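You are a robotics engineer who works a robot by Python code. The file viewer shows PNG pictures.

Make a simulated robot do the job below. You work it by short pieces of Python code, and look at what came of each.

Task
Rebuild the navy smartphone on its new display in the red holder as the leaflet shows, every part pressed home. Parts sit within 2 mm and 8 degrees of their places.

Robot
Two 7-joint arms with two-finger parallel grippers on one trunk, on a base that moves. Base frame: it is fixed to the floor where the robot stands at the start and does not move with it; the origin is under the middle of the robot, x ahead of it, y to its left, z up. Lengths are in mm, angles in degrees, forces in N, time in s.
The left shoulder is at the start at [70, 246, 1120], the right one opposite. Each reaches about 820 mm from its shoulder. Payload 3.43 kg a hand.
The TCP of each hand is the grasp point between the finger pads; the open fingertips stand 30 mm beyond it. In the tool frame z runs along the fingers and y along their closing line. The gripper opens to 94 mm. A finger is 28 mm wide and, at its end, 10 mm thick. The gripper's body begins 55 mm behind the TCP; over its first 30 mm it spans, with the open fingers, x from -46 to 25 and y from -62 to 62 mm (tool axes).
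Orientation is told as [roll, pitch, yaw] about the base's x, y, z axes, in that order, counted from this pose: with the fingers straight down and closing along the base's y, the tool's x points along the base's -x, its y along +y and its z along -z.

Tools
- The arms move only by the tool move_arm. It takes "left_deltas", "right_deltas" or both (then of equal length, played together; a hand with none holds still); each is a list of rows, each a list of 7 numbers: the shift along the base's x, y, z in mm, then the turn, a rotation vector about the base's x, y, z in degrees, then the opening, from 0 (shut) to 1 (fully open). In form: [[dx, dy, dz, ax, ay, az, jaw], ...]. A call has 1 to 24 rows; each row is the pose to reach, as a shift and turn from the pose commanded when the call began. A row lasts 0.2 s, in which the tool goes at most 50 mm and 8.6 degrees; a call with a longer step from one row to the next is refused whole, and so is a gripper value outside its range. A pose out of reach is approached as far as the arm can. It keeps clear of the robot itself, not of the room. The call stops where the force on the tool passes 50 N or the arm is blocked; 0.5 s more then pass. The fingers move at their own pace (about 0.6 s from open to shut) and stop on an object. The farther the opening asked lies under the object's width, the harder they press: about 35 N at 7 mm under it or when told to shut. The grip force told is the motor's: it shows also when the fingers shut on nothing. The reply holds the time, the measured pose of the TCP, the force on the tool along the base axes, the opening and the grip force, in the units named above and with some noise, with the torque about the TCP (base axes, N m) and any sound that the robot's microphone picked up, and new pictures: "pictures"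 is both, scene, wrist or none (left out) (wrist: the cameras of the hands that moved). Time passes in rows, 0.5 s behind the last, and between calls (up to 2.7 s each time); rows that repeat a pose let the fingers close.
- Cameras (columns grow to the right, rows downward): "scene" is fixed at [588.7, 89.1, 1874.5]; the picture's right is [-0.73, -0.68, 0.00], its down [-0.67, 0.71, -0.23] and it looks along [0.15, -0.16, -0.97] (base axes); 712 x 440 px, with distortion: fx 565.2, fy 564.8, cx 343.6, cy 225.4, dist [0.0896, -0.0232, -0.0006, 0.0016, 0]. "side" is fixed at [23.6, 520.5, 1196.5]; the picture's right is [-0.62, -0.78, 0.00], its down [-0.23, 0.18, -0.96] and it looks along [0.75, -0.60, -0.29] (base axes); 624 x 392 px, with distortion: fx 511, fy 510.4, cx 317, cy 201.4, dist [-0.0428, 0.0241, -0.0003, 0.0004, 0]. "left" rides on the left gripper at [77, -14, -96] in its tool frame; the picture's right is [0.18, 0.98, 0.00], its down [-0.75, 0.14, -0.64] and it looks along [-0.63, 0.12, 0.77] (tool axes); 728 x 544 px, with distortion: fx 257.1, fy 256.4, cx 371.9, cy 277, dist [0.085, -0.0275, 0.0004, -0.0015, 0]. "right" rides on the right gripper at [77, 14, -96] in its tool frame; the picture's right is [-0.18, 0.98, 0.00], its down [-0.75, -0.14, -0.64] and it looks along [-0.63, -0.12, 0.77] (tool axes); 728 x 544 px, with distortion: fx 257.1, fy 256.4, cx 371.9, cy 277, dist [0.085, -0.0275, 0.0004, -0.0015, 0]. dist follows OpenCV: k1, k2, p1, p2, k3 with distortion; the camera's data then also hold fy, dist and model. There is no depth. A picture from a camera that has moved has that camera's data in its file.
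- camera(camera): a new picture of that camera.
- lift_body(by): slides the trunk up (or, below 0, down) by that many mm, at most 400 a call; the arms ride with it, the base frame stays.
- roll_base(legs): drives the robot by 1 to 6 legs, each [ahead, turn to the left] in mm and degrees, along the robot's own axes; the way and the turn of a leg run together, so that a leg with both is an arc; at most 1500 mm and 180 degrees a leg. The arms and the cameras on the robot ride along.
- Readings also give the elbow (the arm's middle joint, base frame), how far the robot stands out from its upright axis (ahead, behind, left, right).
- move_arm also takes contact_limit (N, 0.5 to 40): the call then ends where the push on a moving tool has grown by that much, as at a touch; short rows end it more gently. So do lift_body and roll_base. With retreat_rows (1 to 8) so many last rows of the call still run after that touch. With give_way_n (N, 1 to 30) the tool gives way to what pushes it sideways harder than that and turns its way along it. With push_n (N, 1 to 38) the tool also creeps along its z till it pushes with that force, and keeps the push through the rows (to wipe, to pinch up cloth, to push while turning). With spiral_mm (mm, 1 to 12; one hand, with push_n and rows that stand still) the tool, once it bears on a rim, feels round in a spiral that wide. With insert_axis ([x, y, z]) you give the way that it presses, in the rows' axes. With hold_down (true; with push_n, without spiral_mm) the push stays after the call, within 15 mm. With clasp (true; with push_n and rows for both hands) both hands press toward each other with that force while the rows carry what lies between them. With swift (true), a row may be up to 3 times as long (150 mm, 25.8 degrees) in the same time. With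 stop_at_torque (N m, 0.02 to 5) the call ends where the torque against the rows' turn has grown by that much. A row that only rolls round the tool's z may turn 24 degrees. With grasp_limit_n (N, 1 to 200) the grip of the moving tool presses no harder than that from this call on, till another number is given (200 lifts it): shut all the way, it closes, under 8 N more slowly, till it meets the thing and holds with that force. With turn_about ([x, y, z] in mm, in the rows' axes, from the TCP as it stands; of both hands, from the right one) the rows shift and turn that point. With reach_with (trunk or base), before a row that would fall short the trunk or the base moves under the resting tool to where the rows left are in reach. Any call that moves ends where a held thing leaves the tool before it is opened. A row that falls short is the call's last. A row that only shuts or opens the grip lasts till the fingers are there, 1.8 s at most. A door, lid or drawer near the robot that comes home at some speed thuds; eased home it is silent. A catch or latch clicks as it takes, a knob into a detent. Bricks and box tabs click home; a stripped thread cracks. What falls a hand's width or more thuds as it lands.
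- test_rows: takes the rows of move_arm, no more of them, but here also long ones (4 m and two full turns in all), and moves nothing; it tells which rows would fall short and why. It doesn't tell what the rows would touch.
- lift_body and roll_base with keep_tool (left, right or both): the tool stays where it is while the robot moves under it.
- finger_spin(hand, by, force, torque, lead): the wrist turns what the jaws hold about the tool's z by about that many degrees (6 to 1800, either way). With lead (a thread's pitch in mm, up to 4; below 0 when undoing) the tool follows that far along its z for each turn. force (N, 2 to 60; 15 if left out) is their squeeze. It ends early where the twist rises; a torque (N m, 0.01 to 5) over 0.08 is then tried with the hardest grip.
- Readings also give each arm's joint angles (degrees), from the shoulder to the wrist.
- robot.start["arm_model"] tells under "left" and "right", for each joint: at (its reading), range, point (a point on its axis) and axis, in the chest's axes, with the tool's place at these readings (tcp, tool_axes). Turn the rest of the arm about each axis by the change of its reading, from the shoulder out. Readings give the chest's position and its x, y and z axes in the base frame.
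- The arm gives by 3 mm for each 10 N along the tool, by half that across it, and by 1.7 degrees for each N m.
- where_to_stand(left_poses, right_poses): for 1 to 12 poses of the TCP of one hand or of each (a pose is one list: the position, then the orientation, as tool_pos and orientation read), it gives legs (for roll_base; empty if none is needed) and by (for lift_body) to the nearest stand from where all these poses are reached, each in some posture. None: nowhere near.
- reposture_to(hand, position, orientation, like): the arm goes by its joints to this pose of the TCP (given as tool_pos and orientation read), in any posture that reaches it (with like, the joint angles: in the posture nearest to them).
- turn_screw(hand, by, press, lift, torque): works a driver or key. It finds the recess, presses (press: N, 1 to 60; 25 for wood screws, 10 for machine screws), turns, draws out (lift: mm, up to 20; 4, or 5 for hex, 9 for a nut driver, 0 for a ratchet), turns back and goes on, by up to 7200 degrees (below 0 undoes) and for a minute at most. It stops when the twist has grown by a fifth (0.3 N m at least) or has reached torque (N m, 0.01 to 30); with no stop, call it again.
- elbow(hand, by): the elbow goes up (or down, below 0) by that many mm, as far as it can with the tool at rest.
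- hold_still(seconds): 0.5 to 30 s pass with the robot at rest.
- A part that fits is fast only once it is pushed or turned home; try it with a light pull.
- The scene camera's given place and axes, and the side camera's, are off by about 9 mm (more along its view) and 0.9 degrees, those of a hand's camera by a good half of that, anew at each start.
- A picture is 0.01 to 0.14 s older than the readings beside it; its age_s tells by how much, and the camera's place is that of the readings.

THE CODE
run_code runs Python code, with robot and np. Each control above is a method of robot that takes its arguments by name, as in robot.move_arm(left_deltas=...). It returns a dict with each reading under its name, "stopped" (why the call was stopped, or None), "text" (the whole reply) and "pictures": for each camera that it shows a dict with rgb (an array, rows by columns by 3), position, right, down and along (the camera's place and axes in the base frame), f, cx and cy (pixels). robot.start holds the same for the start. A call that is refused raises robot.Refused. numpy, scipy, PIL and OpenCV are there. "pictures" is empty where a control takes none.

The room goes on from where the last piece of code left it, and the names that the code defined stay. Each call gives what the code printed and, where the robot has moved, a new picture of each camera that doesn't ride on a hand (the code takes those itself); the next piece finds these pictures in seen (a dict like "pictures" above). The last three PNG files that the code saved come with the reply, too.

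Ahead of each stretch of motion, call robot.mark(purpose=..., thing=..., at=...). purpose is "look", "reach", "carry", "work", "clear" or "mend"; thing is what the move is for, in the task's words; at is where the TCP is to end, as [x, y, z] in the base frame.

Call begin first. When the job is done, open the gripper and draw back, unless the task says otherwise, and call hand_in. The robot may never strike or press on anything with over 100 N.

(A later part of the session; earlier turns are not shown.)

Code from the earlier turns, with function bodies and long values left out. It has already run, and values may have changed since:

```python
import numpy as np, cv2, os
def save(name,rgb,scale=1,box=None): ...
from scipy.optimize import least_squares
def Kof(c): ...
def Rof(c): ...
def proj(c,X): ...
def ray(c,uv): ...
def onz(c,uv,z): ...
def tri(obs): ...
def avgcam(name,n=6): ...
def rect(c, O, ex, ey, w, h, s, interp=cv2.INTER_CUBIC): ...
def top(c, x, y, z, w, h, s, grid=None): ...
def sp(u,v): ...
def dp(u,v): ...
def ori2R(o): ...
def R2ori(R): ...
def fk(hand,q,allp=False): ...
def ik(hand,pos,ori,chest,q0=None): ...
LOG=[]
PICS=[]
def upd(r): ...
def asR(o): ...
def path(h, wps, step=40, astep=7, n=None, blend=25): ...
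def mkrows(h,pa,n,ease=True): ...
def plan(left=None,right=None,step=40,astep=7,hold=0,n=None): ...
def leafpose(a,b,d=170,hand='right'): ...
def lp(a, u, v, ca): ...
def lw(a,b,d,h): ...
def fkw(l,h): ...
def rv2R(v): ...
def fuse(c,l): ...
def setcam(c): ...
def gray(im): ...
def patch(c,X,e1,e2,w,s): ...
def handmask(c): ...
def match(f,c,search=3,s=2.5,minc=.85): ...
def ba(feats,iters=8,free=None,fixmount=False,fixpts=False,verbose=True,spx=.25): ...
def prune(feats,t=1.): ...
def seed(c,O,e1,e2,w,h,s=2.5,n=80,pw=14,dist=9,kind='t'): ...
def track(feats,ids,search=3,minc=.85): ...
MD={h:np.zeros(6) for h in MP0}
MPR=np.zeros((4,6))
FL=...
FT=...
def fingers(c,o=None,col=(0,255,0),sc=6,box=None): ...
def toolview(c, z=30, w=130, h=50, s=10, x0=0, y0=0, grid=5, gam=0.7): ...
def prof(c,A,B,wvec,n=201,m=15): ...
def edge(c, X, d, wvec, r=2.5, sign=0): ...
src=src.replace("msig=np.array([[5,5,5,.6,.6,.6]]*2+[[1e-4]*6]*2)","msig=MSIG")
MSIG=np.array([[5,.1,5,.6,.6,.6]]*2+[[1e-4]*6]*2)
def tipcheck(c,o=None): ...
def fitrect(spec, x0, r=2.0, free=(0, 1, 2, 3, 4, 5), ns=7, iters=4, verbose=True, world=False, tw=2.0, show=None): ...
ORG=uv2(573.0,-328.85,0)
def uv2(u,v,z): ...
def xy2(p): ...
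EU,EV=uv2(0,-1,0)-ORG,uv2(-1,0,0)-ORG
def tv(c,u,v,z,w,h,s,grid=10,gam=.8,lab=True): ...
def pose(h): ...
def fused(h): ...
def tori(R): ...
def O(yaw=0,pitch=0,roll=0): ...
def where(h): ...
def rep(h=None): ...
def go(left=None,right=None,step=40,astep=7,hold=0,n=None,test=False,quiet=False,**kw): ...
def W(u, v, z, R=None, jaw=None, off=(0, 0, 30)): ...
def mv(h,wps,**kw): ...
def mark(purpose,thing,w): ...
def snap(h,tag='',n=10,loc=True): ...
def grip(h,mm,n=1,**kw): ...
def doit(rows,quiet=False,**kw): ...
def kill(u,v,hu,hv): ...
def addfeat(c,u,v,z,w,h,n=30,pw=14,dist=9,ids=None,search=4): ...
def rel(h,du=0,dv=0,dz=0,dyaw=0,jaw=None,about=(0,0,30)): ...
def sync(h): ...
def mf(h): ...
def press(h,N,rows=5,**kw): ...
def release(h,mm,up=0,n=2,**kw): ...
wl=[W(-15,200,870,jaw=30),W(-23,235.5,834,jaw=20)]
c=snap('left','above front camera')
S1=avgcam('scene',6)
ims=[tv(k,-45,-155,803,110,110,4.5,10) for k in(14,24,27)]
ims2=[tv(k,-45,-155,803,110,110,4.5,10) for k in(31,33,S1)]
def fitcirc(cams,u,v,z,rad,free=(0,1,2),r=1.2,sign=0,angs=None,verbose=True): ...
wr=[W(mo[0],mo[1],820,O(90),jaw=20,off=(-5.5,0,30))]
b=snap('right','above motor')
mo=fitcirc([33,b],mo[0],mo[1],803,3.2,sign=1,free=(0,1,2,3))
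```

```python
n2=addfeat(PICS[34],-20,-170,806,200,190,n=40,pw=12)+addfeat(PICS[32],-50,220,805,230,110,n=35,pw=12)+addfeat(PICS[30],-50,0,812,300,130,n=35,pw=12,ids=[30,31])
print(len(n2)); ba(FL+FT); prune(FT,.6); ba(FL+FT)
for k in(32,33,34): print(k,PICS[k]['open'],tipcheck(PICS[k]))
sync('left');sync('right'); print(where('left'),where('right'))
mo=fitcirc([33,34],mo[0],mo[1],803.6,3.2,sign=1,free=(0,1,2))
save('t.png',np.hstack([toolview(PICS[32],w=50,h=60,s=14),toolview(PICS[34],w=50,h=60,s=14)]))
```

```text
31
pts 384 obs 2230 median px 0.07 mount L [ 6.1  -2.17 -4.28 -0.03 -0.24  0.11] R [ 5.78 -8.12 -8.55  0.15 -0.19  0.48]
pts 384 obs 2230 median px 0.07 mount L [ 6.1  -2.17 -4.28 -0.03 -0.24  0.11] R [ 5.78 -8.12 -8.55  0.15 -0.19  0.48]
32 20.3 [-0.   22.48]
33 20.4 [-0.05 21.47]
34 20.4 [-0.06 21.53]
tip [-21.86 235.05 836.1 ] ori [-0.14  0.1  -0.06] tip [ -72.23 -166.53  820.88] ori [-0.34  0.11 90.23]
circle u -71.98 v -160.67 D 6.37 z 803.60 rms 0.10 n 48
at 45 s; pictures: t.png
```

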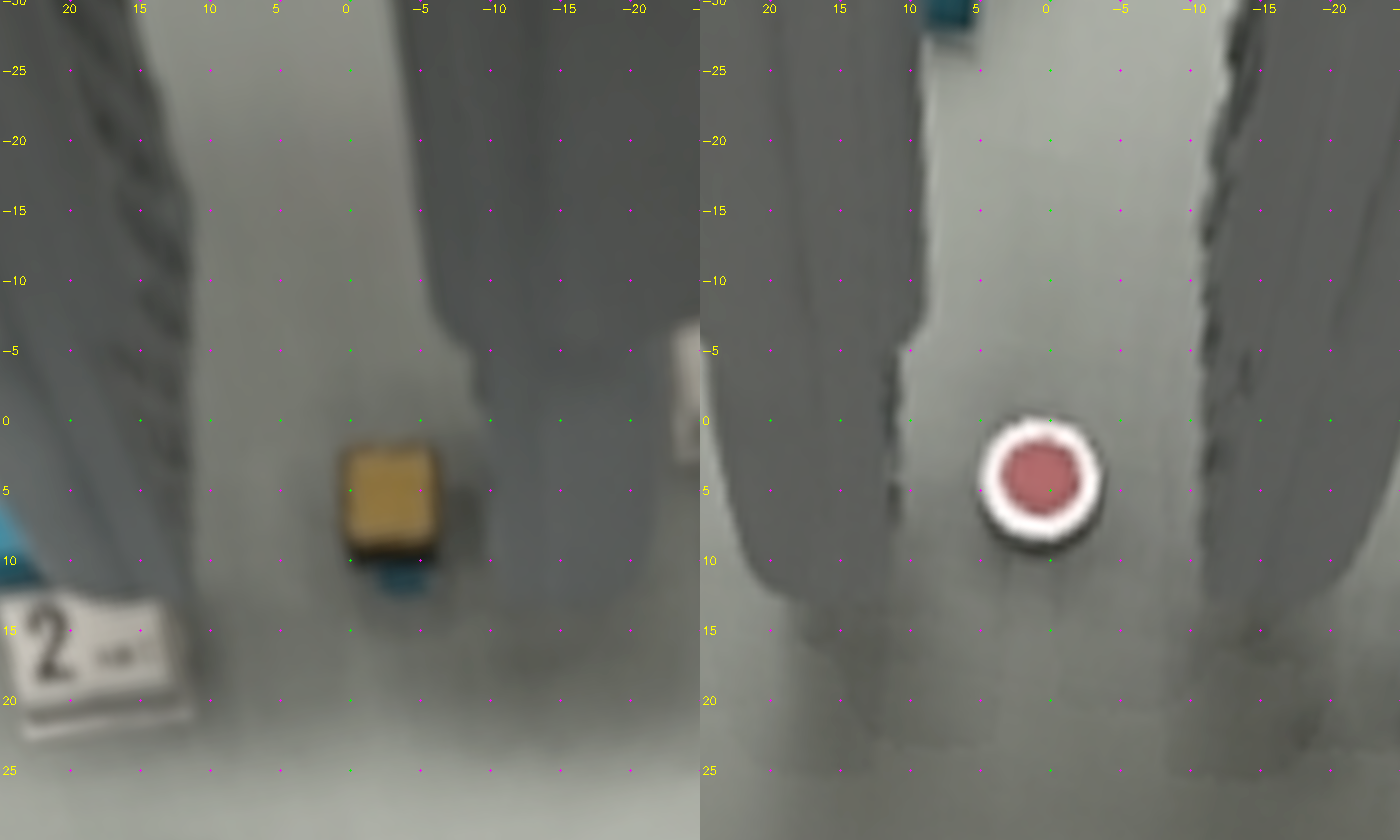

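```python
def freeze():
    for f in FL+FT:
        if len(f['obs'])>=4 and 'xs' not in f: f['X0']=f['X'].copy(); f['xs']=[.15,.15,.15]
    for i,h in enumerate(('left','right')): MPR[i]=MD[h]
    MSIG[:2]=[.15,.05,.15,.03,.03,.03]
freeze(); kill(-72,-160,12,12)
off=(-5.5,0,30)
ws=[W(mo[0],mo[1],803.5,O(90),jaw=16,off=off)]
mark('reach','vibration motor',W(mo[0],mo[1],801.5,O(90),off=off))
mv('right',ws,step=10)
mv('right',[W(mo[0],mo[1],797.5,O(90),off=off)],step=.7,contact_limit=2.5); print(mf('right'))
b=snap('right','touch table')
fitcirc([b],mo[0],mo[1],803.6,3.2,sign=1)
save('t.png',toolview(b,w=50,h=50,s=14))
```

```text
right tip [ -72.03 -166.21  803.49] ori [ 0.08  0.09 89.91] | read tip [ -72.38 -165.75  802.96] F [-0.6  0.5 -0.4] T [-0.01 -0.02 -0.01] open 16.4 grip 0.1 q [122, 8, 3, 115, -40, -12, -76] elb [-154, -160, 1350]
  t 45.8 stopped: None chest z 1219.4 ["right joints allow a turn about the tool's z of: [300.0, -130.0]"]
right tip [ -72.3  -165.92  799.81] ori [ 0.18  0.33 89.76] | read tip [ -72.3  -165.92  799.81] F [ 0.  -0.9 -0.1] T [ 0.   -0.03  0.01] open 16.4 grip 0.1 q [122, 8, 3, 114, -40, -12, -76] elb [-156, -160, 1344]
  t 48.1 stopped: stopped in row 9 (right hand): the force on the tool changed by as much as was asked; the commanded pose now lies on the row's line, as far along as the tool got chest z 1219.3 ["right joints allow a turn about the tool's z of: [310.0, -130.0]", "stopped in row 9 (right hand): the force on the tool changed by as much as was asked; the commanded pose now lies on the row's line, as far along as the tool got"]
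None
pic 35 right touch table feat 33 med 0.08 d [ 0.12 -0.41  0.11  0.05 -0.05  0.04] vs est [-0.03 -0.27  0.13]
   tip [ -72.28 -166.16  799.94] ori [ 0.1   0.27 89.77]
circle u -71.95 v -160.66 D 6.52 z 803.60 rms 0.04 n 24
at 48 s; pictures: scene, side, t.png
```

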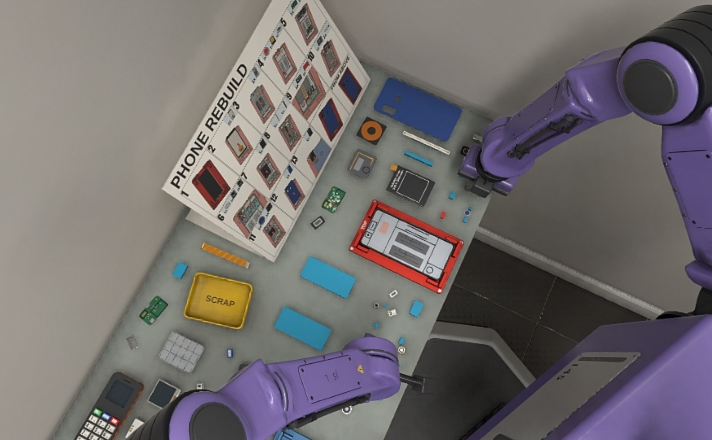

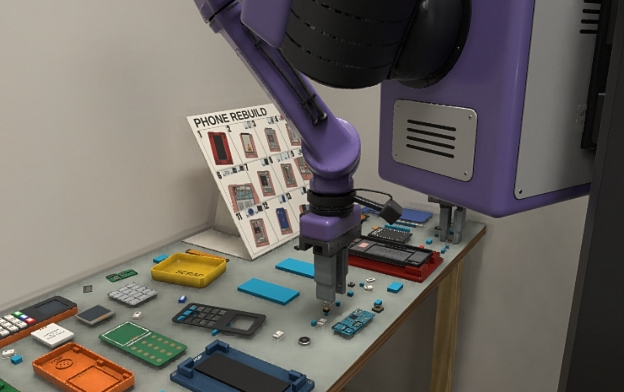

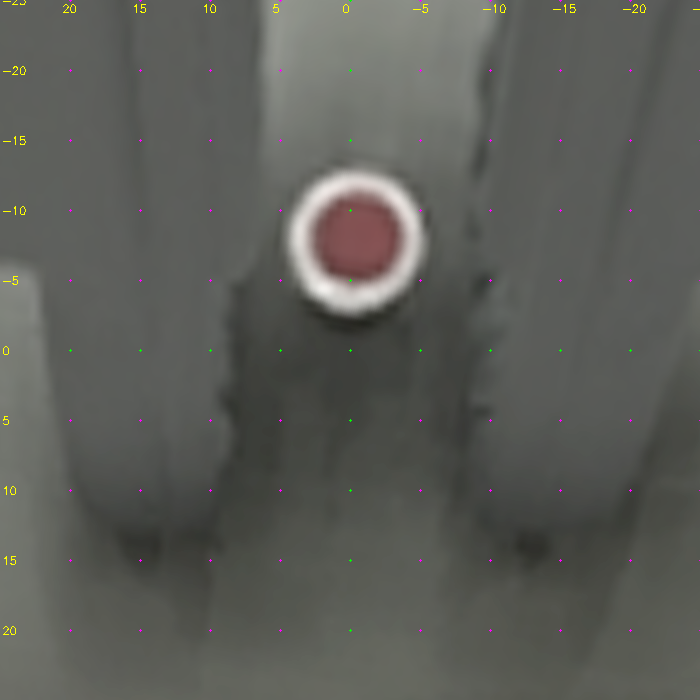

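```python
def darkw(k,u,v,z,d,wv,r=4):
    c=PICS[k]; X=uv2(u,v,z); d=uv2(*d,0)-ORG; t,I=prof(c,X-r*d,X+r*d,uv2(*wv,0)-ORG); g=(I.mean(1)/255)**2.2; g2=I.mean(1)
    out=[]
    for g,lo in((g,(45/255)**2.2),(g2,45)):
        bg=np.interp(t,[t[10],t[-10]],[g[:20].mean(),g[-20:].mean()]); a=np.clip((bg-g)/(bg-lo),-.2,1.2); out+=[a.sum()*(t[1]-t[0]),(a@(t-r))/a.sum()]
    tan=((X-c['position'])@d)/(c['position'][2]-z); return np.round([tan]+out,2)
for k in(23,25,16,12): print(k,'rib',darkw(k,36,240,809.2,(0,1),(6,0)),'ring L',darkw(k,48.7,256.7,809.2,(0,1),(1,0),3),'ring R',darkw(k,48.7,244.5,809.2,(0,1),(1,0),2.6),'batt rib',darkw(k,66,203.5,809.2,(0,1),(6,0)))
for k in(30,31): print(k,'rib',darkw(k,-52,15.1,818.5,(0,1),(3,0),3.5),'batt rib',darkw(k,-40,-21.3,818.5,(0,1),(6,0)), 'cross',darkw(k,-48.2,-5,818.5,(1,0),(0,6)),darkw(k,34,-28,818.5,(1,0),(0,6)),darkw(k,67,-28,818.5,(1,0),(0,6)))
print(darkw(27,-50.2,-10,831,(1,0),(0,6)))
save('t.png',np.hstack([tv(16,49,247,809.2,30,30,22,5),tv(25,49,247,809.2,30,30,22,5)]))
```

```text
23 rib [ 0.2   1.63 -0.05  1.25 -0.03] ring L [0.3  1.81 0.18 1.46 0.16] ring R [0.23 1.79 0.45 1.42 0.46] batt rib [-0.02  1.38  0.08  1.03  0.09]
25 rib [ 0.25  1.83 -0.08  1.48 -0.04] ring L [0.38 1.76 0.12 1.51 0.12] ring R [0.28 1.9  0.45 1.55 0.47] batt rib [-0.03  1.41  0.06  1.09  0.07]
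16 rib [0.87 3.5  0.65 3.19 0.69] ring L [0.98 2.7  0.88 2.56 0.88] ring R [0.9  1.87 1.43 1.8  1.46] batt rib [0.64 3.15 0.8  2.84 0.83]
12 rib [0.55 2.4  0.3  1.86 0.32] ring L [0.62 2.34 0.48 1.84 0.49] ring R [0.57 1.66 1.01 1.37 0.98] batt rib [0.4  2.39 0.55 1.81 0.55]
30 rib [0.14 1.53 0.12 1.07 0.12] batt rib [-0.02  1.61 -0.01  1.09  0.  ] cross [0.15 1.53 0.26 1.13 0.25] [0.51 3.08 0.2  2.97 0.19] [0.65 3.4  0.52 3.27 0.51]
31 rib [0.5  2.41 0.72 2.15 0.7 ] batt rib [0.39 2.67 0.56 2.18 0.62] cross [0.03 1.26 0.11 0.97 0.1 ] [ 0.28  2.33 -0.06  2.35 -0.06] [0.37 2.74 0.11 2.64 0.13]
code41:3: RuntimeWarning: invalid value encountered in power
  c=PICS[k]; X=uv2(u,v,z); d=uv2(*d,0)-ORG; t,I=prof(c,X-r*d,X+r*d,uv2(*wv,0)-ORG); g=(I.mean(1)/255)**2.2; g2=I.mean(1)
[ 0.04   nan   nan -0.36 -1.86]
at 48 s; pictures: t.png
```

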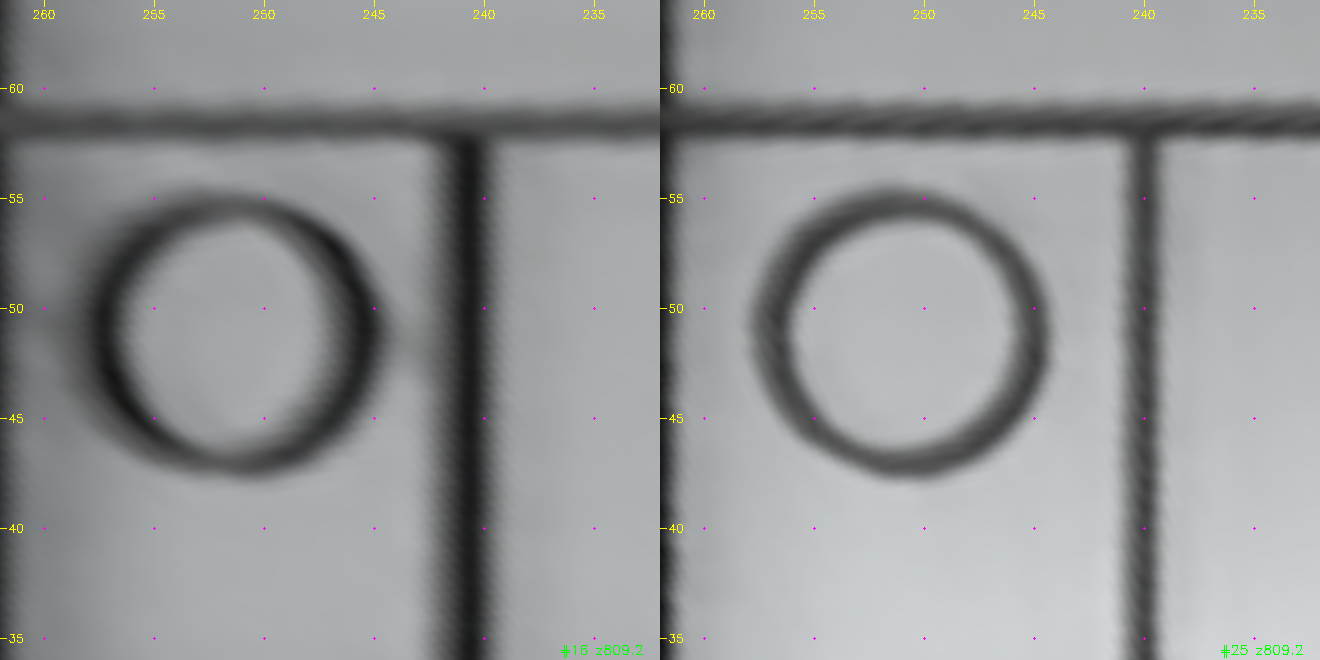

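```python
w=W(-71.95,-160.66,801.3,O(90),off=off,jaw=13); mark('reach','vibration motor',w)
mv('right',[w],n=1)
grip('right',0,grasp_limit_n=6)
b=snap('right','motor gripped')
m2=fitcirc([b],mo[0],mo[1],803.6,3.2,sign=1)
def intool(c,u,v,z): return c['R'].T@(uv2(u,v,z)-c['P'])
print(intool(b,m2[0],m2[1],803.6))
save('t.png',toolview(b,w=50,h=50,s=14))
```

```text
right tip [ -71.93 -166.09  801.31] ori [-0.04 -0.12 90.06] | read tip [ -71.89 -165.32  802.08] F [ 0.7  0.2 -0.8] T [ 0.   -0.03  0.  ] open 13.6 grip 0.0 q [122, 9, 3, 114, -40, -12, -76] elb [-162, -166, 1346]
  t 49.1 stopped: None chest z 1219.4 ["right joints allow a turn about the tool's z of: [320.0, -130.0]"]
right tip [ -71.92 -166.05  801.31] ori [-0.05 -0.2  90.12] | read tip [ -71.74 -165.63  801.66] F [0.5 0.3 0.5] T [-0.02  0.01  0.03] open 9.2 grip 8.8 q [122, 10, 3, 114, -40, -12, -76] elb [-161, -162, 1347]
  t 50.3 stopped: None chest z 1219.4 ["right joints allow a turn about the tool's z of: [320.0, -130.0]"]
pic 36 right motor gripped feat 40 med 0.07 d [ 0.03 -0.69 -0.21  0.   -0.02  0.03] vs est [-0.06 -0.52 -0.03]
   tip [ -71.94 -166.49  801.28] ori [-0.14 -0.36 90.25]
circle u -71.52 v -161.29 D 8.69 z 803.60 rms 0.57 n 23
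[-5.2  -0.45 27.72]
at 50 s; pictures: scene, side, t.png
```

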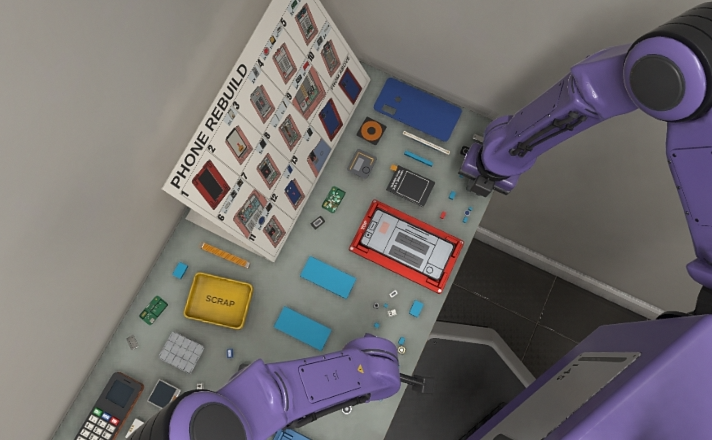

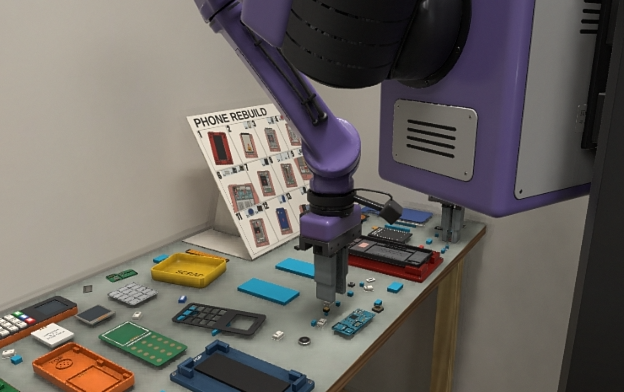

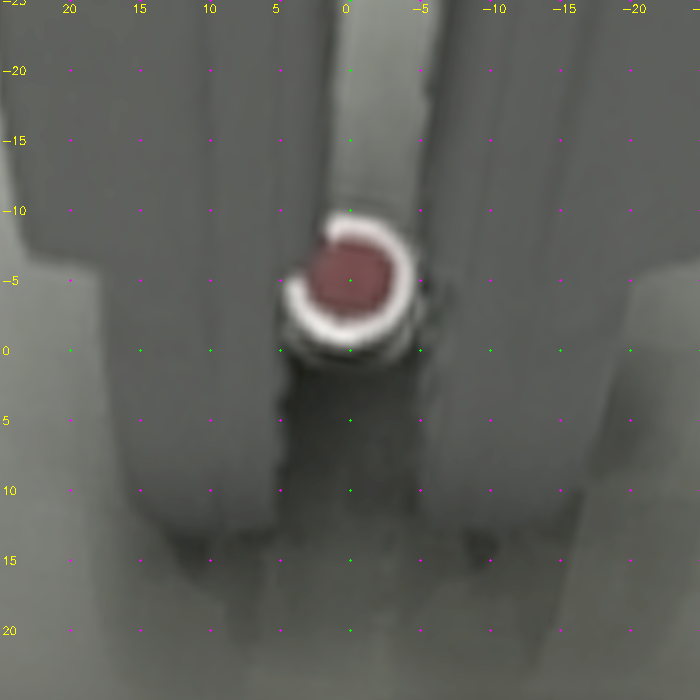

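```python
ws=[rel('right',0,0,20),W(-66,-120,840,O(90),off=(-4,0,30)),W(-59,5,840,O(90),off=(-4,0,30)),W(-57.8,26,831,O(90),off=(-4,0,30))]
mv('right',ws,test=True); print(where('left'))
mark('carry','vibration motor',W(-57.8,26,821,O(90),off=(-4,0,30)))
mv('right',ws,step=35)
b=snap('right','motor over ring')
save('t.png',np.hstack([toolview(PICS[35],z=26.4,w=26,h=36,s=20,x0=-4),toolview(PICS[36],z=27.7,w=26,h=36,s=20,x0=-4),toolview(b,z=27.7,w=26,h=36,s=20,x0=-4)]))
save('s.png',tv(b,-30,0,819.6,110,130,8,10))
```

```text
{'right_deltas': 7} every row is in reach
tip [-21.86 235.05 836.1 ] ori [-0.14  0.1  -0.06]
right tip [-58.04  22.09 830.95] ori [ 0.08  0.03 89.9 ] | read tip [-58.74  22.37 830.81] F [-0.2  0.5 -0.5] T [-0.02 -0.03  0.05] open 9.2 grip 8.0 q [127, -10, 26, 122, -63, -19, -20] elb [-124, -59, 1369]
  t 53.0 stopped: None chest z 1218.5 ["right joints allow a turn about the tool's z of: [50.0, -170.0]"]
pic 37 right motor over ring feat 6 med 0.08 d [-0.1  -0.26  0.29 -0.01 -0.03  0.04] vs est [-0.9   0.26  0.01]
   tip [-59.01  22.3  830.97] ori [ 0.22  0.1  89.69]
at 53 s; pictures: scene, side, t.png, s.png
```

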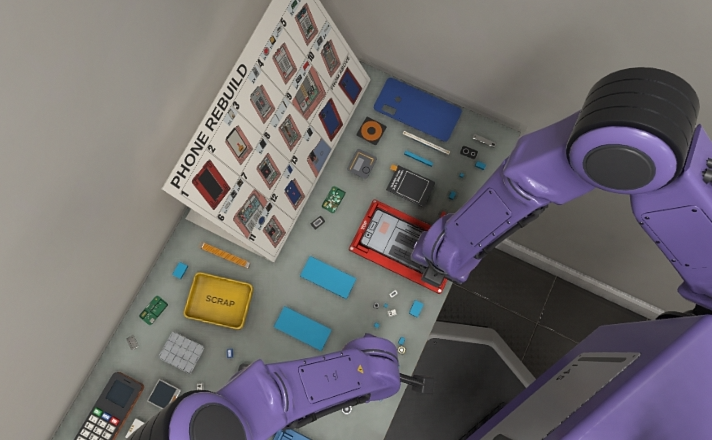

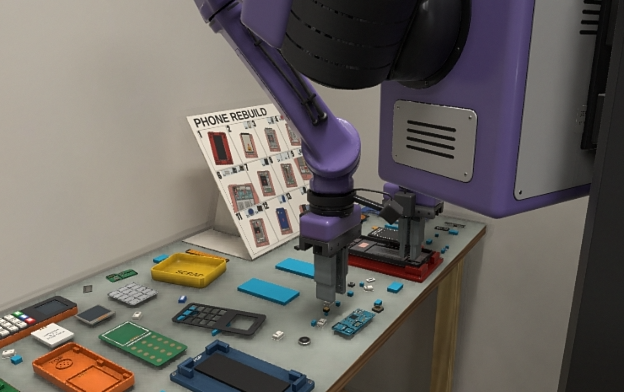

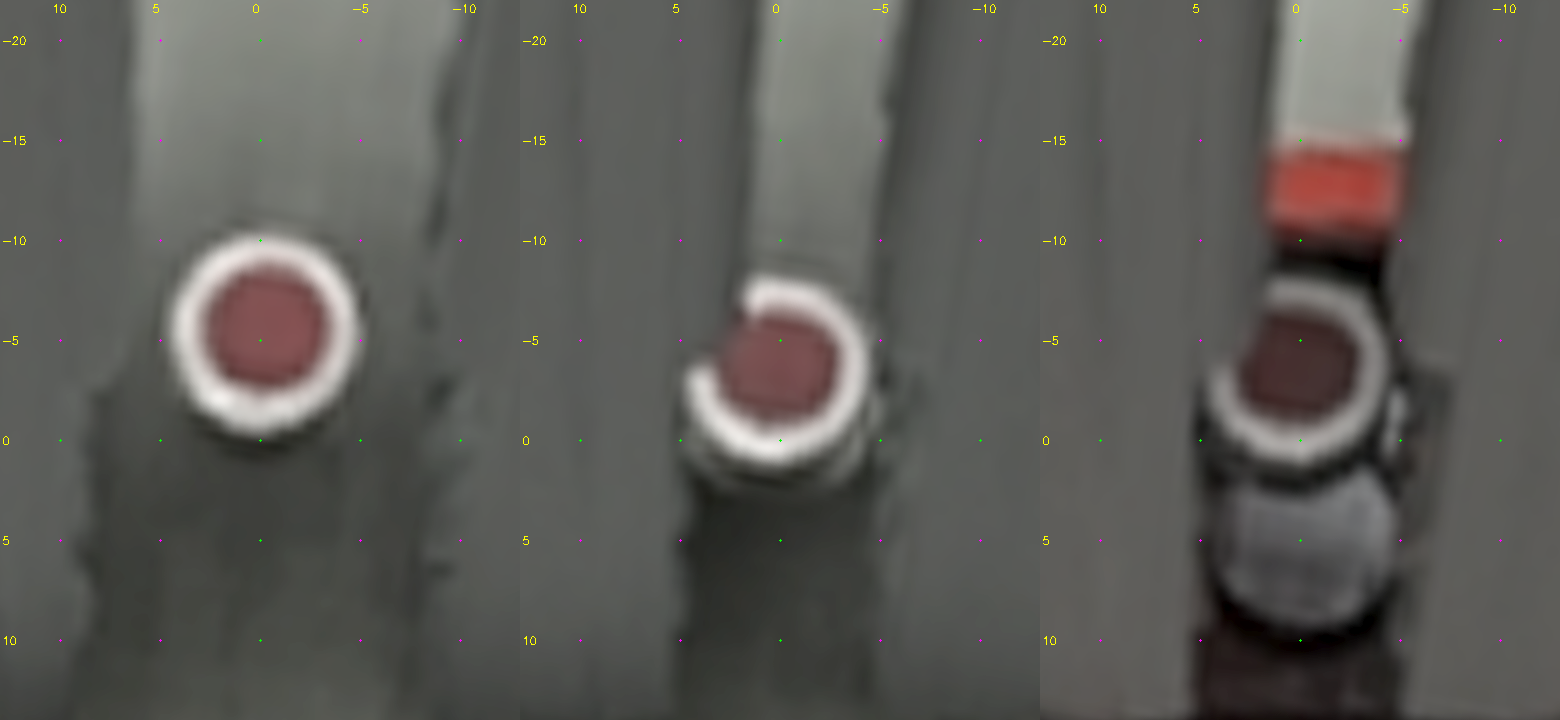

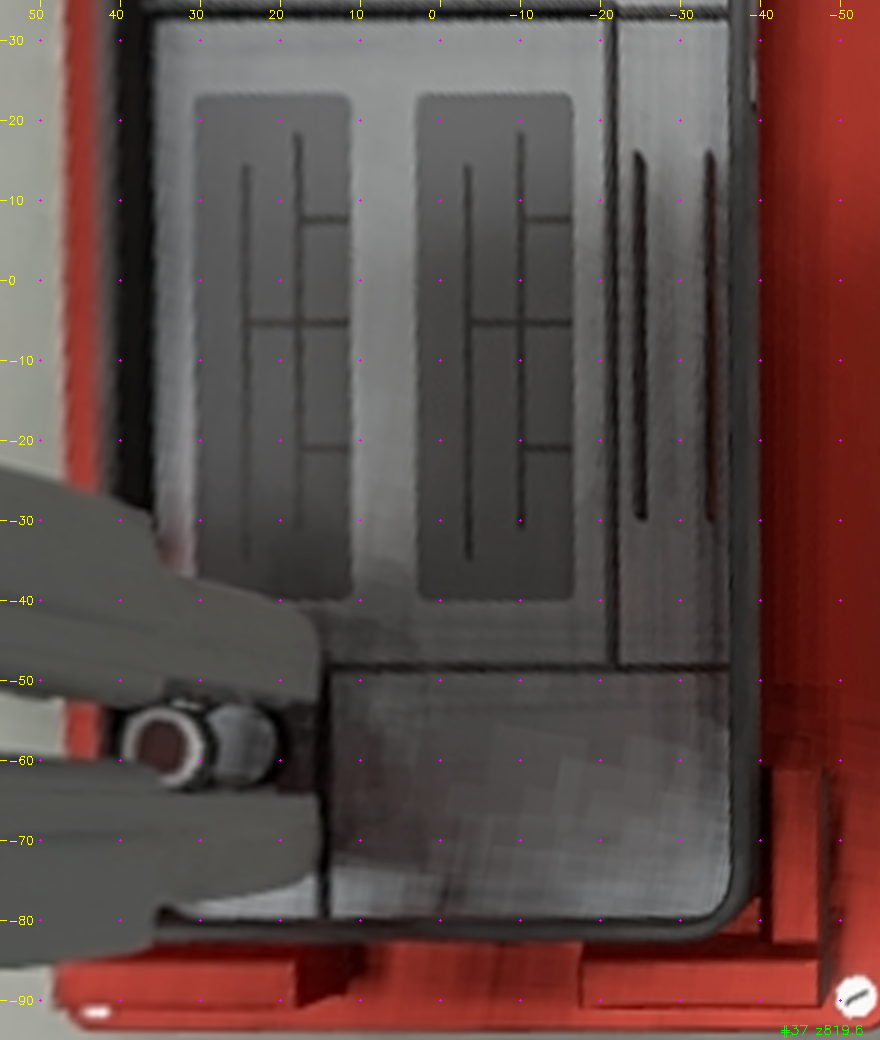

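```python
src=src.replace("    M=cv2.matchTemplate(B,A,cv2.TM_CCOEFF_NORMED)","    A=hp(A,s);B=hp(B,s)\n    M=cv2.matchTemplate(B,A,cv2.TM_CCOEFF_NORMED)")
src=src.replace("A,ra=patch(ref,X,e1,e2,w,s);","A,ra=patch(ref,X,e1,e2,w+2*2,s);").replace("B,rb=patch(c,X,e1,e2,w+2*search,s)","B,rb=patch(c,X,e1,e2,w+2*search+2*2,s)")
src+='''
def hp(A,s):
    L=np.log(np.clip(A,0,None)+25); L=L-cv2.GaussianBlur(L,(0,0),1.8*s); m=int(2*s)
    return np.ascontiguousarray(L[m:-m,m:-m])
'''
exec(src)
def since(k): return [p['id'] for p in PICS if p['id']>=k]
for f in FT:
    a,b_,z=xy2(f['X'])
    if abs(a)<83 and abs(b_)<40 and f['ref']>=30: f['dead']=True; f['obs']={f['ref']:f['obs'][f['ref']]}
fs=[f for f in FL+FT if len(f['obs'])>=2 and not f.get('dead')]; track(fs,[37],search=2.5,minc=.85); print(sum(37 in f['obs'] for f in fs))
# flat marks on the frame floor
FF=[]
for u,v in[(-38.5,30.5),(-38.5,13),(-38.5,2.5),(-38.5,-15),(22.5,30.5),(22.5,13),(22.5,2.5),(22.5,-15),(-5,-3),(-5,-10),(8,-11),(-21,-11),(-5,25),(-5,18),(8,17),(-21,17),(-33,-3),(-33,25),(13,-3),(13,25),(45.5,0),(45.5,-20),(58,0),(58,-20)]:
    X=uv2(u,v,818.9); FF.append(dict(X=X,X0=X.copy(),e=(EU,EV),w=8,ref=30,obs={30:proj(PICS[30],X)[0]},kind='f',xs=[5,5,.5]))
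src=src.replace("rb>w/7","rb>w/5.5"); exec(src)
track(FF,[31,37,33,34,35,36,32],search=2,minc=.8); print([sorted(f['obs']) for f in FF]); FT+=FF
n2=addfeat(PICS[37],-10,-110,806,130,190,n=30,pw=11)+addfeat(PICS[37],-75,-30,812,70,50,n=8,pw=10,ids=since(18))
ba(FL+FT); prune(FT,.6); ba(FL+FT); print(sum(37 in f['obs'] for f in FL+FT),PICS[37]['d'],np.median([f['err'][37] for f in FL+FT if 37 in f['obs'] and len(f['obs'])>1]))
print(np.array([xy2(f['X'])[2] for f in FF if len(f['obs'])>2]))
sync('right'); print(where('right'))
ring=fitcirc([30],-57.9,26,819.9,5.4,sign=-1,r=1); fitcirc([30],-57.9,26,819.9,6.5,sign=1,r=1)
save('s.png',np.hstack([tv(30,-58,24,820,36,36,18,5),tv(37,-58,24,820,36,36,18,5)]))
```

```text
6
[[30, 31], [30, 31], [30, 31, 37], [30, 31, 37], [30, 37], [30, 37], [30, 37], [30, 37], [30, 31, 37], [30, 31, 37], [30, 37], [30, 31, 37], [30, 31, 37], [30, 31, 37], [30, 31, 37], [30, 31, 37], [30, 31], [30], [30], [30], [30, 37], [30], [30, 37], [30, 37]]
pts 392 obs 2334 median px 0.07 mount L [ 6.1  -2.17 -4.28 -0.03 -0.24  0.11] R [ 5.81 -8.12 -8.56  0.15 -0.19  0.48]
pts 392 obs 2334 median px 0.07 mount L [ 6.1  -2.17 -4.28 -0.03 -0.24  0.11] R [ 5.81 -8.12 -8.56  0.15 -0.19  0.48]
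23 [ 0.1   0.44  0.29 -0.02  0.01 -0.02] 0.06341853022677599
[818.98 818.71 818.86 818.81 818.83 818.93 818.92 818.83 818.81]
tip [-58.63  22.91 830.97] ori [ 0.26  0.1  89.63]
circle u -57.72 v 25.82 D 10.22 z 819.90 rms 0.05 n 24
circle u -57.68 v 25.87 D 13.16 z 819.90 rms 0.08 n 24
at 53 s; pictures: s.png
```

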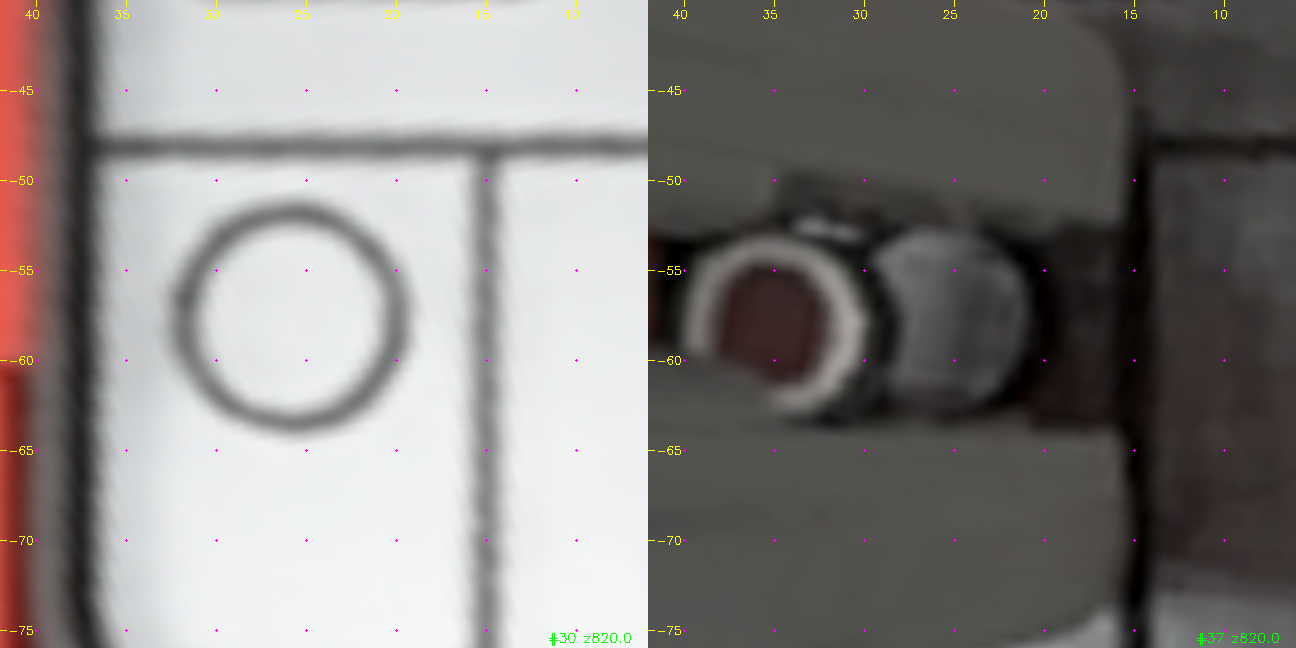

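```python
off=(-3.35,.2,30)
ws=[W(-57.7,24.8,827.5,O(90),off=off),W(-57.7,24.8,825,O(90),off=off),W(-57.7,25.8,823.2,O(90),off=off)]
mark('carry','vibration motor',W(-57.7,25.8,821,O(90),off=off))
mv('right',ws,step=2.2,contact_limit=3)
b=snap('right','motor just over ring'); print(intool(b,-57.7,25.8,xy2(b['P'])[2]-30))
save('s.png',np.hstack([tv(b,-58,24,820,36,36,18,5),toolview(b,z=27.7,w=26,h=36,s=18,x0=-4)]))
```

```text
right tip [-57.46  22.45 823.21] ori [-0.07 -0.04 90.02] | read tip [-56.9   21.12 823.73] F [ 0.8 -0.2 -0.2] T [ 0.01 -0.03 -0.01] open 9.2 grip 8.6 q [126, -11, 25, 121, -65, -17, -20] elb [-122, -57, 1366]
  t 54.5 stopped: None chest z 1218.5 ["right joints allow a turn about the tool's z of: [50.0, -170.0]"]
pic 38 right motor just over ring feat 12 med 0.07 d [-0.2   0.69  0.19 -0.01  0.02  0.05] vs est [ 0.61 -0.23  0.53]
   tip [-56.78  22.27 823.73] ori [-0.2  -0.12 90.14]
[-3.54  0.91 30.  ]
at 54 s; pictures: scene, side, s.png
```

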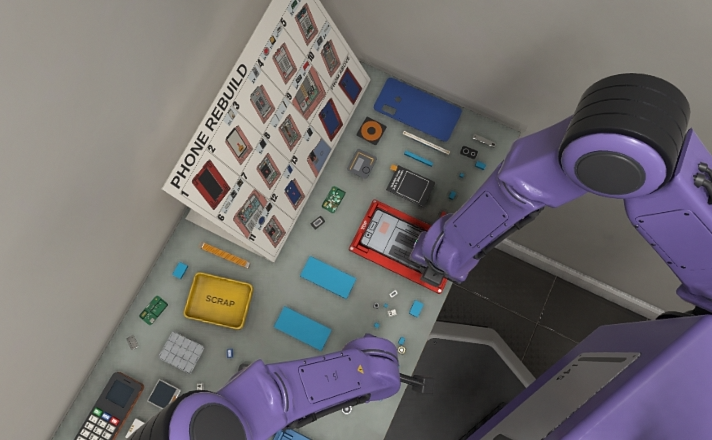

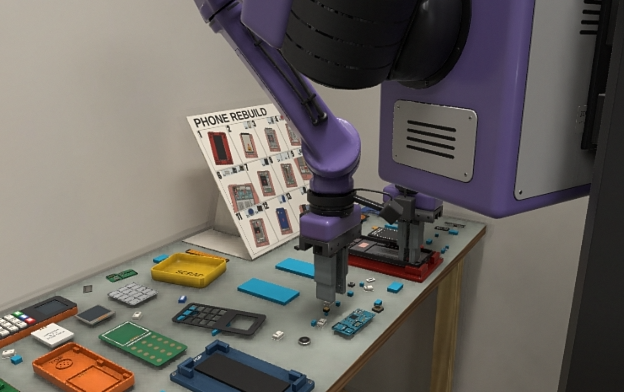

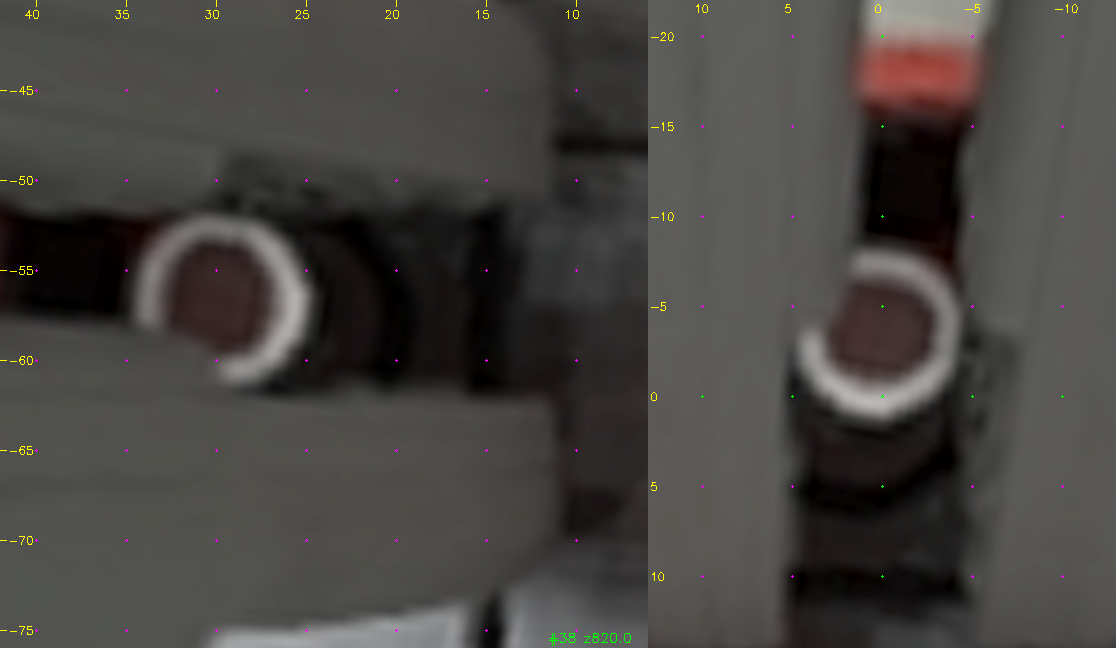

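```python
ws=[rel('right',-.7,.15,-.8),rel('right',-.7,.15,-4.2)]
mv('right',ws,step=.9,hold=2); print(mf('right'))
b=snap('right','motor down'); print(intool(b,-57.7,25.8,xy2(b['P'])[2]-30))
def boost(im,g=.6): return (255*(np.clip(im/np.percentile(im,99.5),0,1))**g).astype(np.uint8)
save('s.png',np.hstack([tv(b,-58,24,820,36,36,18,5,gam=.6),toolview(b,z=27.7,w=26,h=36,s=18,x0=-4,gam=.6)]))
```

```text
right tip [-57.47  22.4  819.54] ori [-0.22 -0.11 90.13] | read tip [-57.49  21.81 820.54] F [-1.3 -0.2  2.9] T [-0.02 -0.02  0.02] open 9.2 grip 8.0 q [126, -12, 25, 121, -65, -16, -19] elb [-122, -51, 1363]
  t 56.3 stopped: None chest z 1218.6 ["right joints allow a turn about the tool's z of: [40.0, -170.0]"]
[-0.59 -0.32  3.01]
pic 39 right motor down feat 11 med 0.06 d [-0.29  0.16 -0.21 -0.02  0.03  0.03] vs est [-0.24  0.    0.66]
   tip [-57.7   22.39 820.21] ori [-0.24 -0.08 90.13]
[-3.41 -0.01 30.01]
at 56 s; pictures: scene, side, s.png
```

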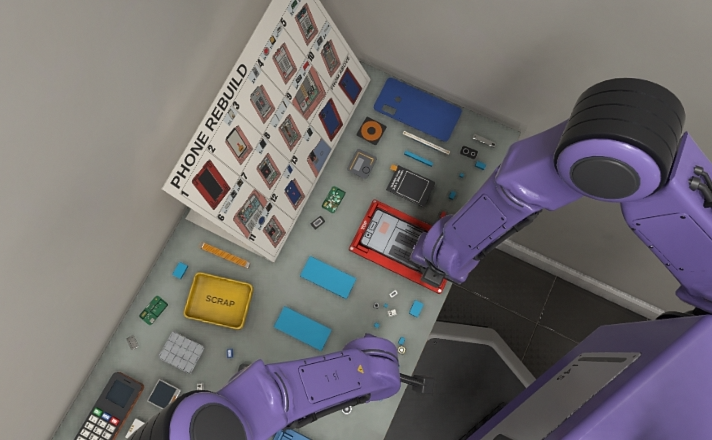

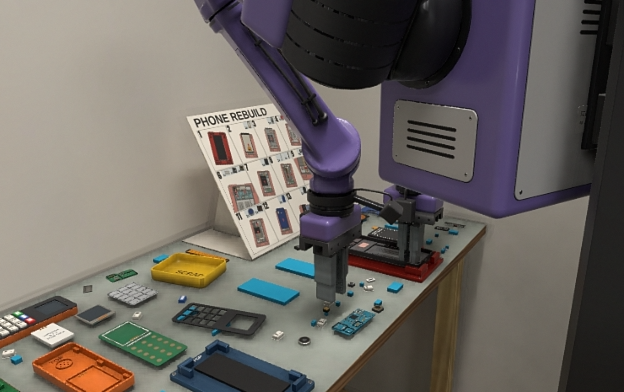

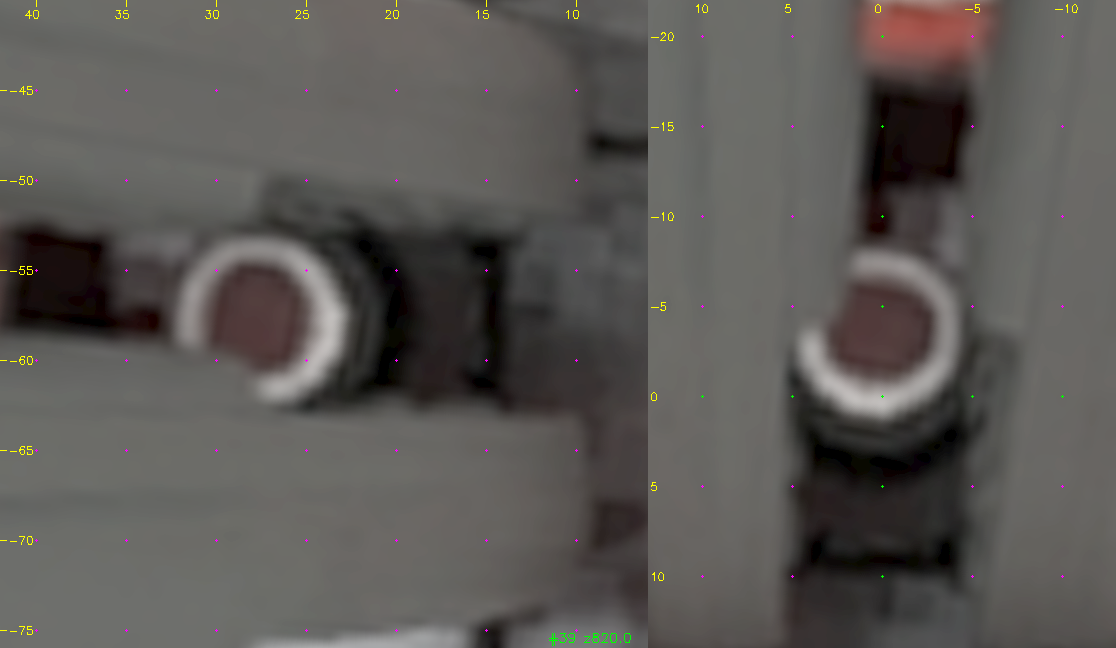

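```python
mark('work','vibration motor',rel('right',0,0,-.5))
press('right',9,5)
b=snap('right','motor pressed')
save('s.png',np.hstack([tv(b,-58,24,820,36,36,18,5,gam=.6),toolview(b,z=27.7,w=26,h=36,s=18,x0=-4,gam=.6)]))
```

```text
right tip [-57.85  22.73 820.65] ori [-0.35 -0.08 90.06] | read tip [-57.85  22.73 820.65] F [-0.5 -0.6  8.9] T [-0.04  0.   -0.04] open 9.2 grip 8.5 q [126, -12, 25, 121, -65, -16, -19] elb [-118, -50, 1361]
  t 57.5 stopped: None chest z 1218.8 ["right joints allow a turn about the tool's z of: [40.0, -170.0]"]
  mean F [-0.79 -0.61  7.71]
pic 40 right motor pressed feat 12 med 0.06 d [ 0.23 -0.38 -0.47 -0.03  0.04  0.05] vs est [ 0.22 -0.28 -0.63]
   tip [-57.67  22.43 820.02] ori [-0.29 -0.05 90.13]
at 58 s; pictures: scene, side, s.png
```

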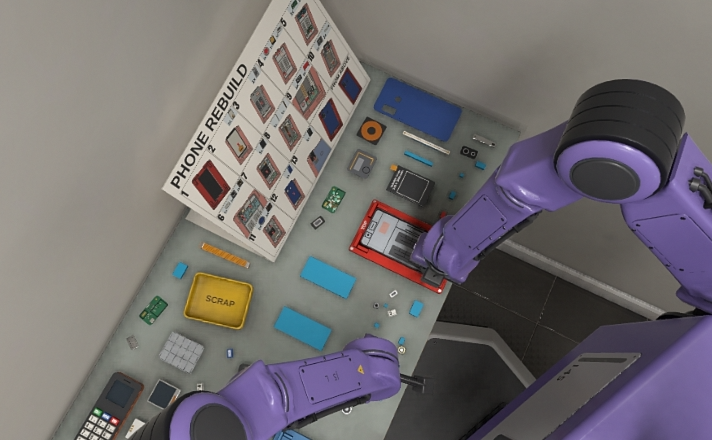

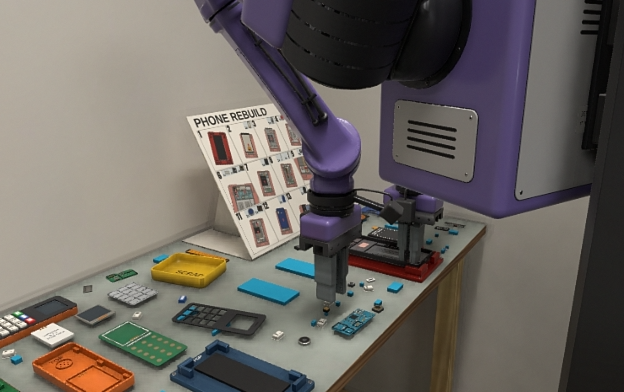

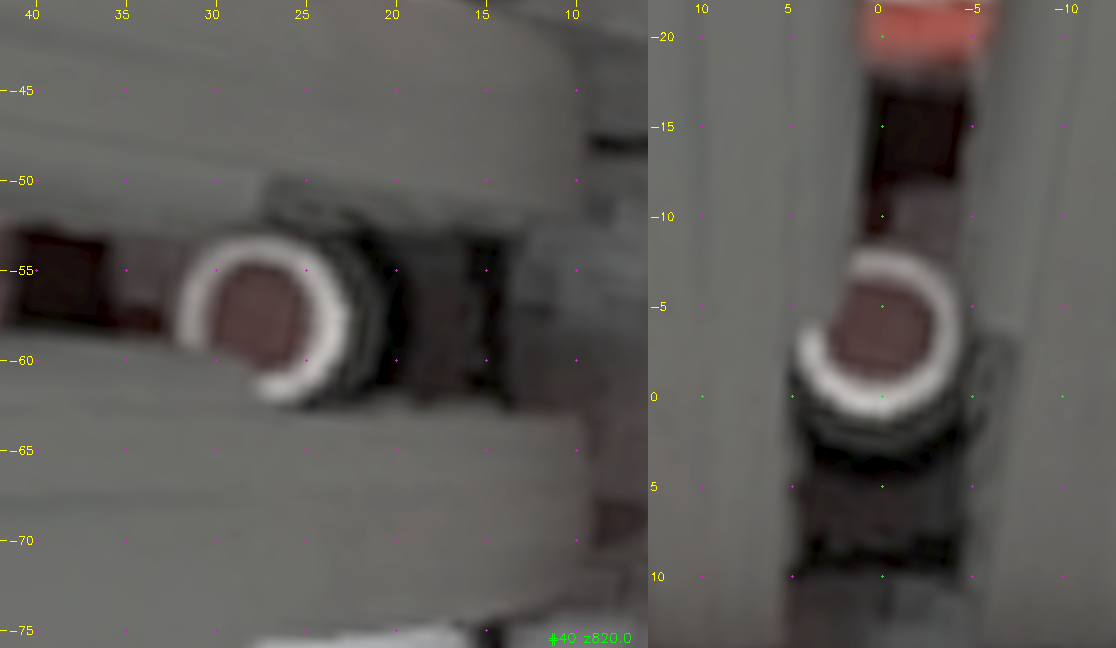

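```python
mark('work','vibration motor',rel('right',0,-1.5,6))
def steps(h,lst,**kw):
    # lst rows: (du,dv,dz,jaw mm) from the present pose
    rows=[(uv2(a,b,c)-ORG).round(3).tolist()+[0,0,0,min(1,j/94.)] for a,b,c,j in lst]; return doit({h+'_deltas':rows},**kw)
steps('right',[(0,0,.2,13.5),(0,0,.3,13.5),(0,0,.4,13.5),(0,-.5,3,13.5),(0,-1.5,6,13.5)])
b=snap('right','motor released')
fitcirc([b],-57.7,25.8,822.2,3.2,sign=1,r=.9)
save('s.png',np.hstack([tv(b,-58,24,822.2,36,36,18,5,gam=.6),tv(b,-58,24,820.2,36,36,18,5,gam=.6)]))
```

```text
right tip [-57.68  20.93 825.99] ori [-0.25 -0.05 90.1 ] | read tip [-57.53  20.57 823.6 ] F [ 0.6 -0.1  0.4] T [-0.    0.03  0.02] open 13.3 grip 0.1 q [126, -11, 25, 121, -65, -17, -20] elb [-120, -55, 1367]
  t 59.9 stopped: None chest z 1218.7 ["right joints allow a turn about the tool's z of: [50.0, -170.0]"]
pic 41 right motor released feat 12 med 0.14 d [ 0.85 -0.37 -0.3  -0.02  0.01  0.18] vs est [ 0.92 -0.65 -2.95]
   tip [-56.82  20.28 823.04] ori [-0.13 -0.05 90.23]
circle u -57.73 v 25.24 D 6.48 z 822.20 rms 0.07 n 24
at 60 s; pictures: scene, side, s.png
```

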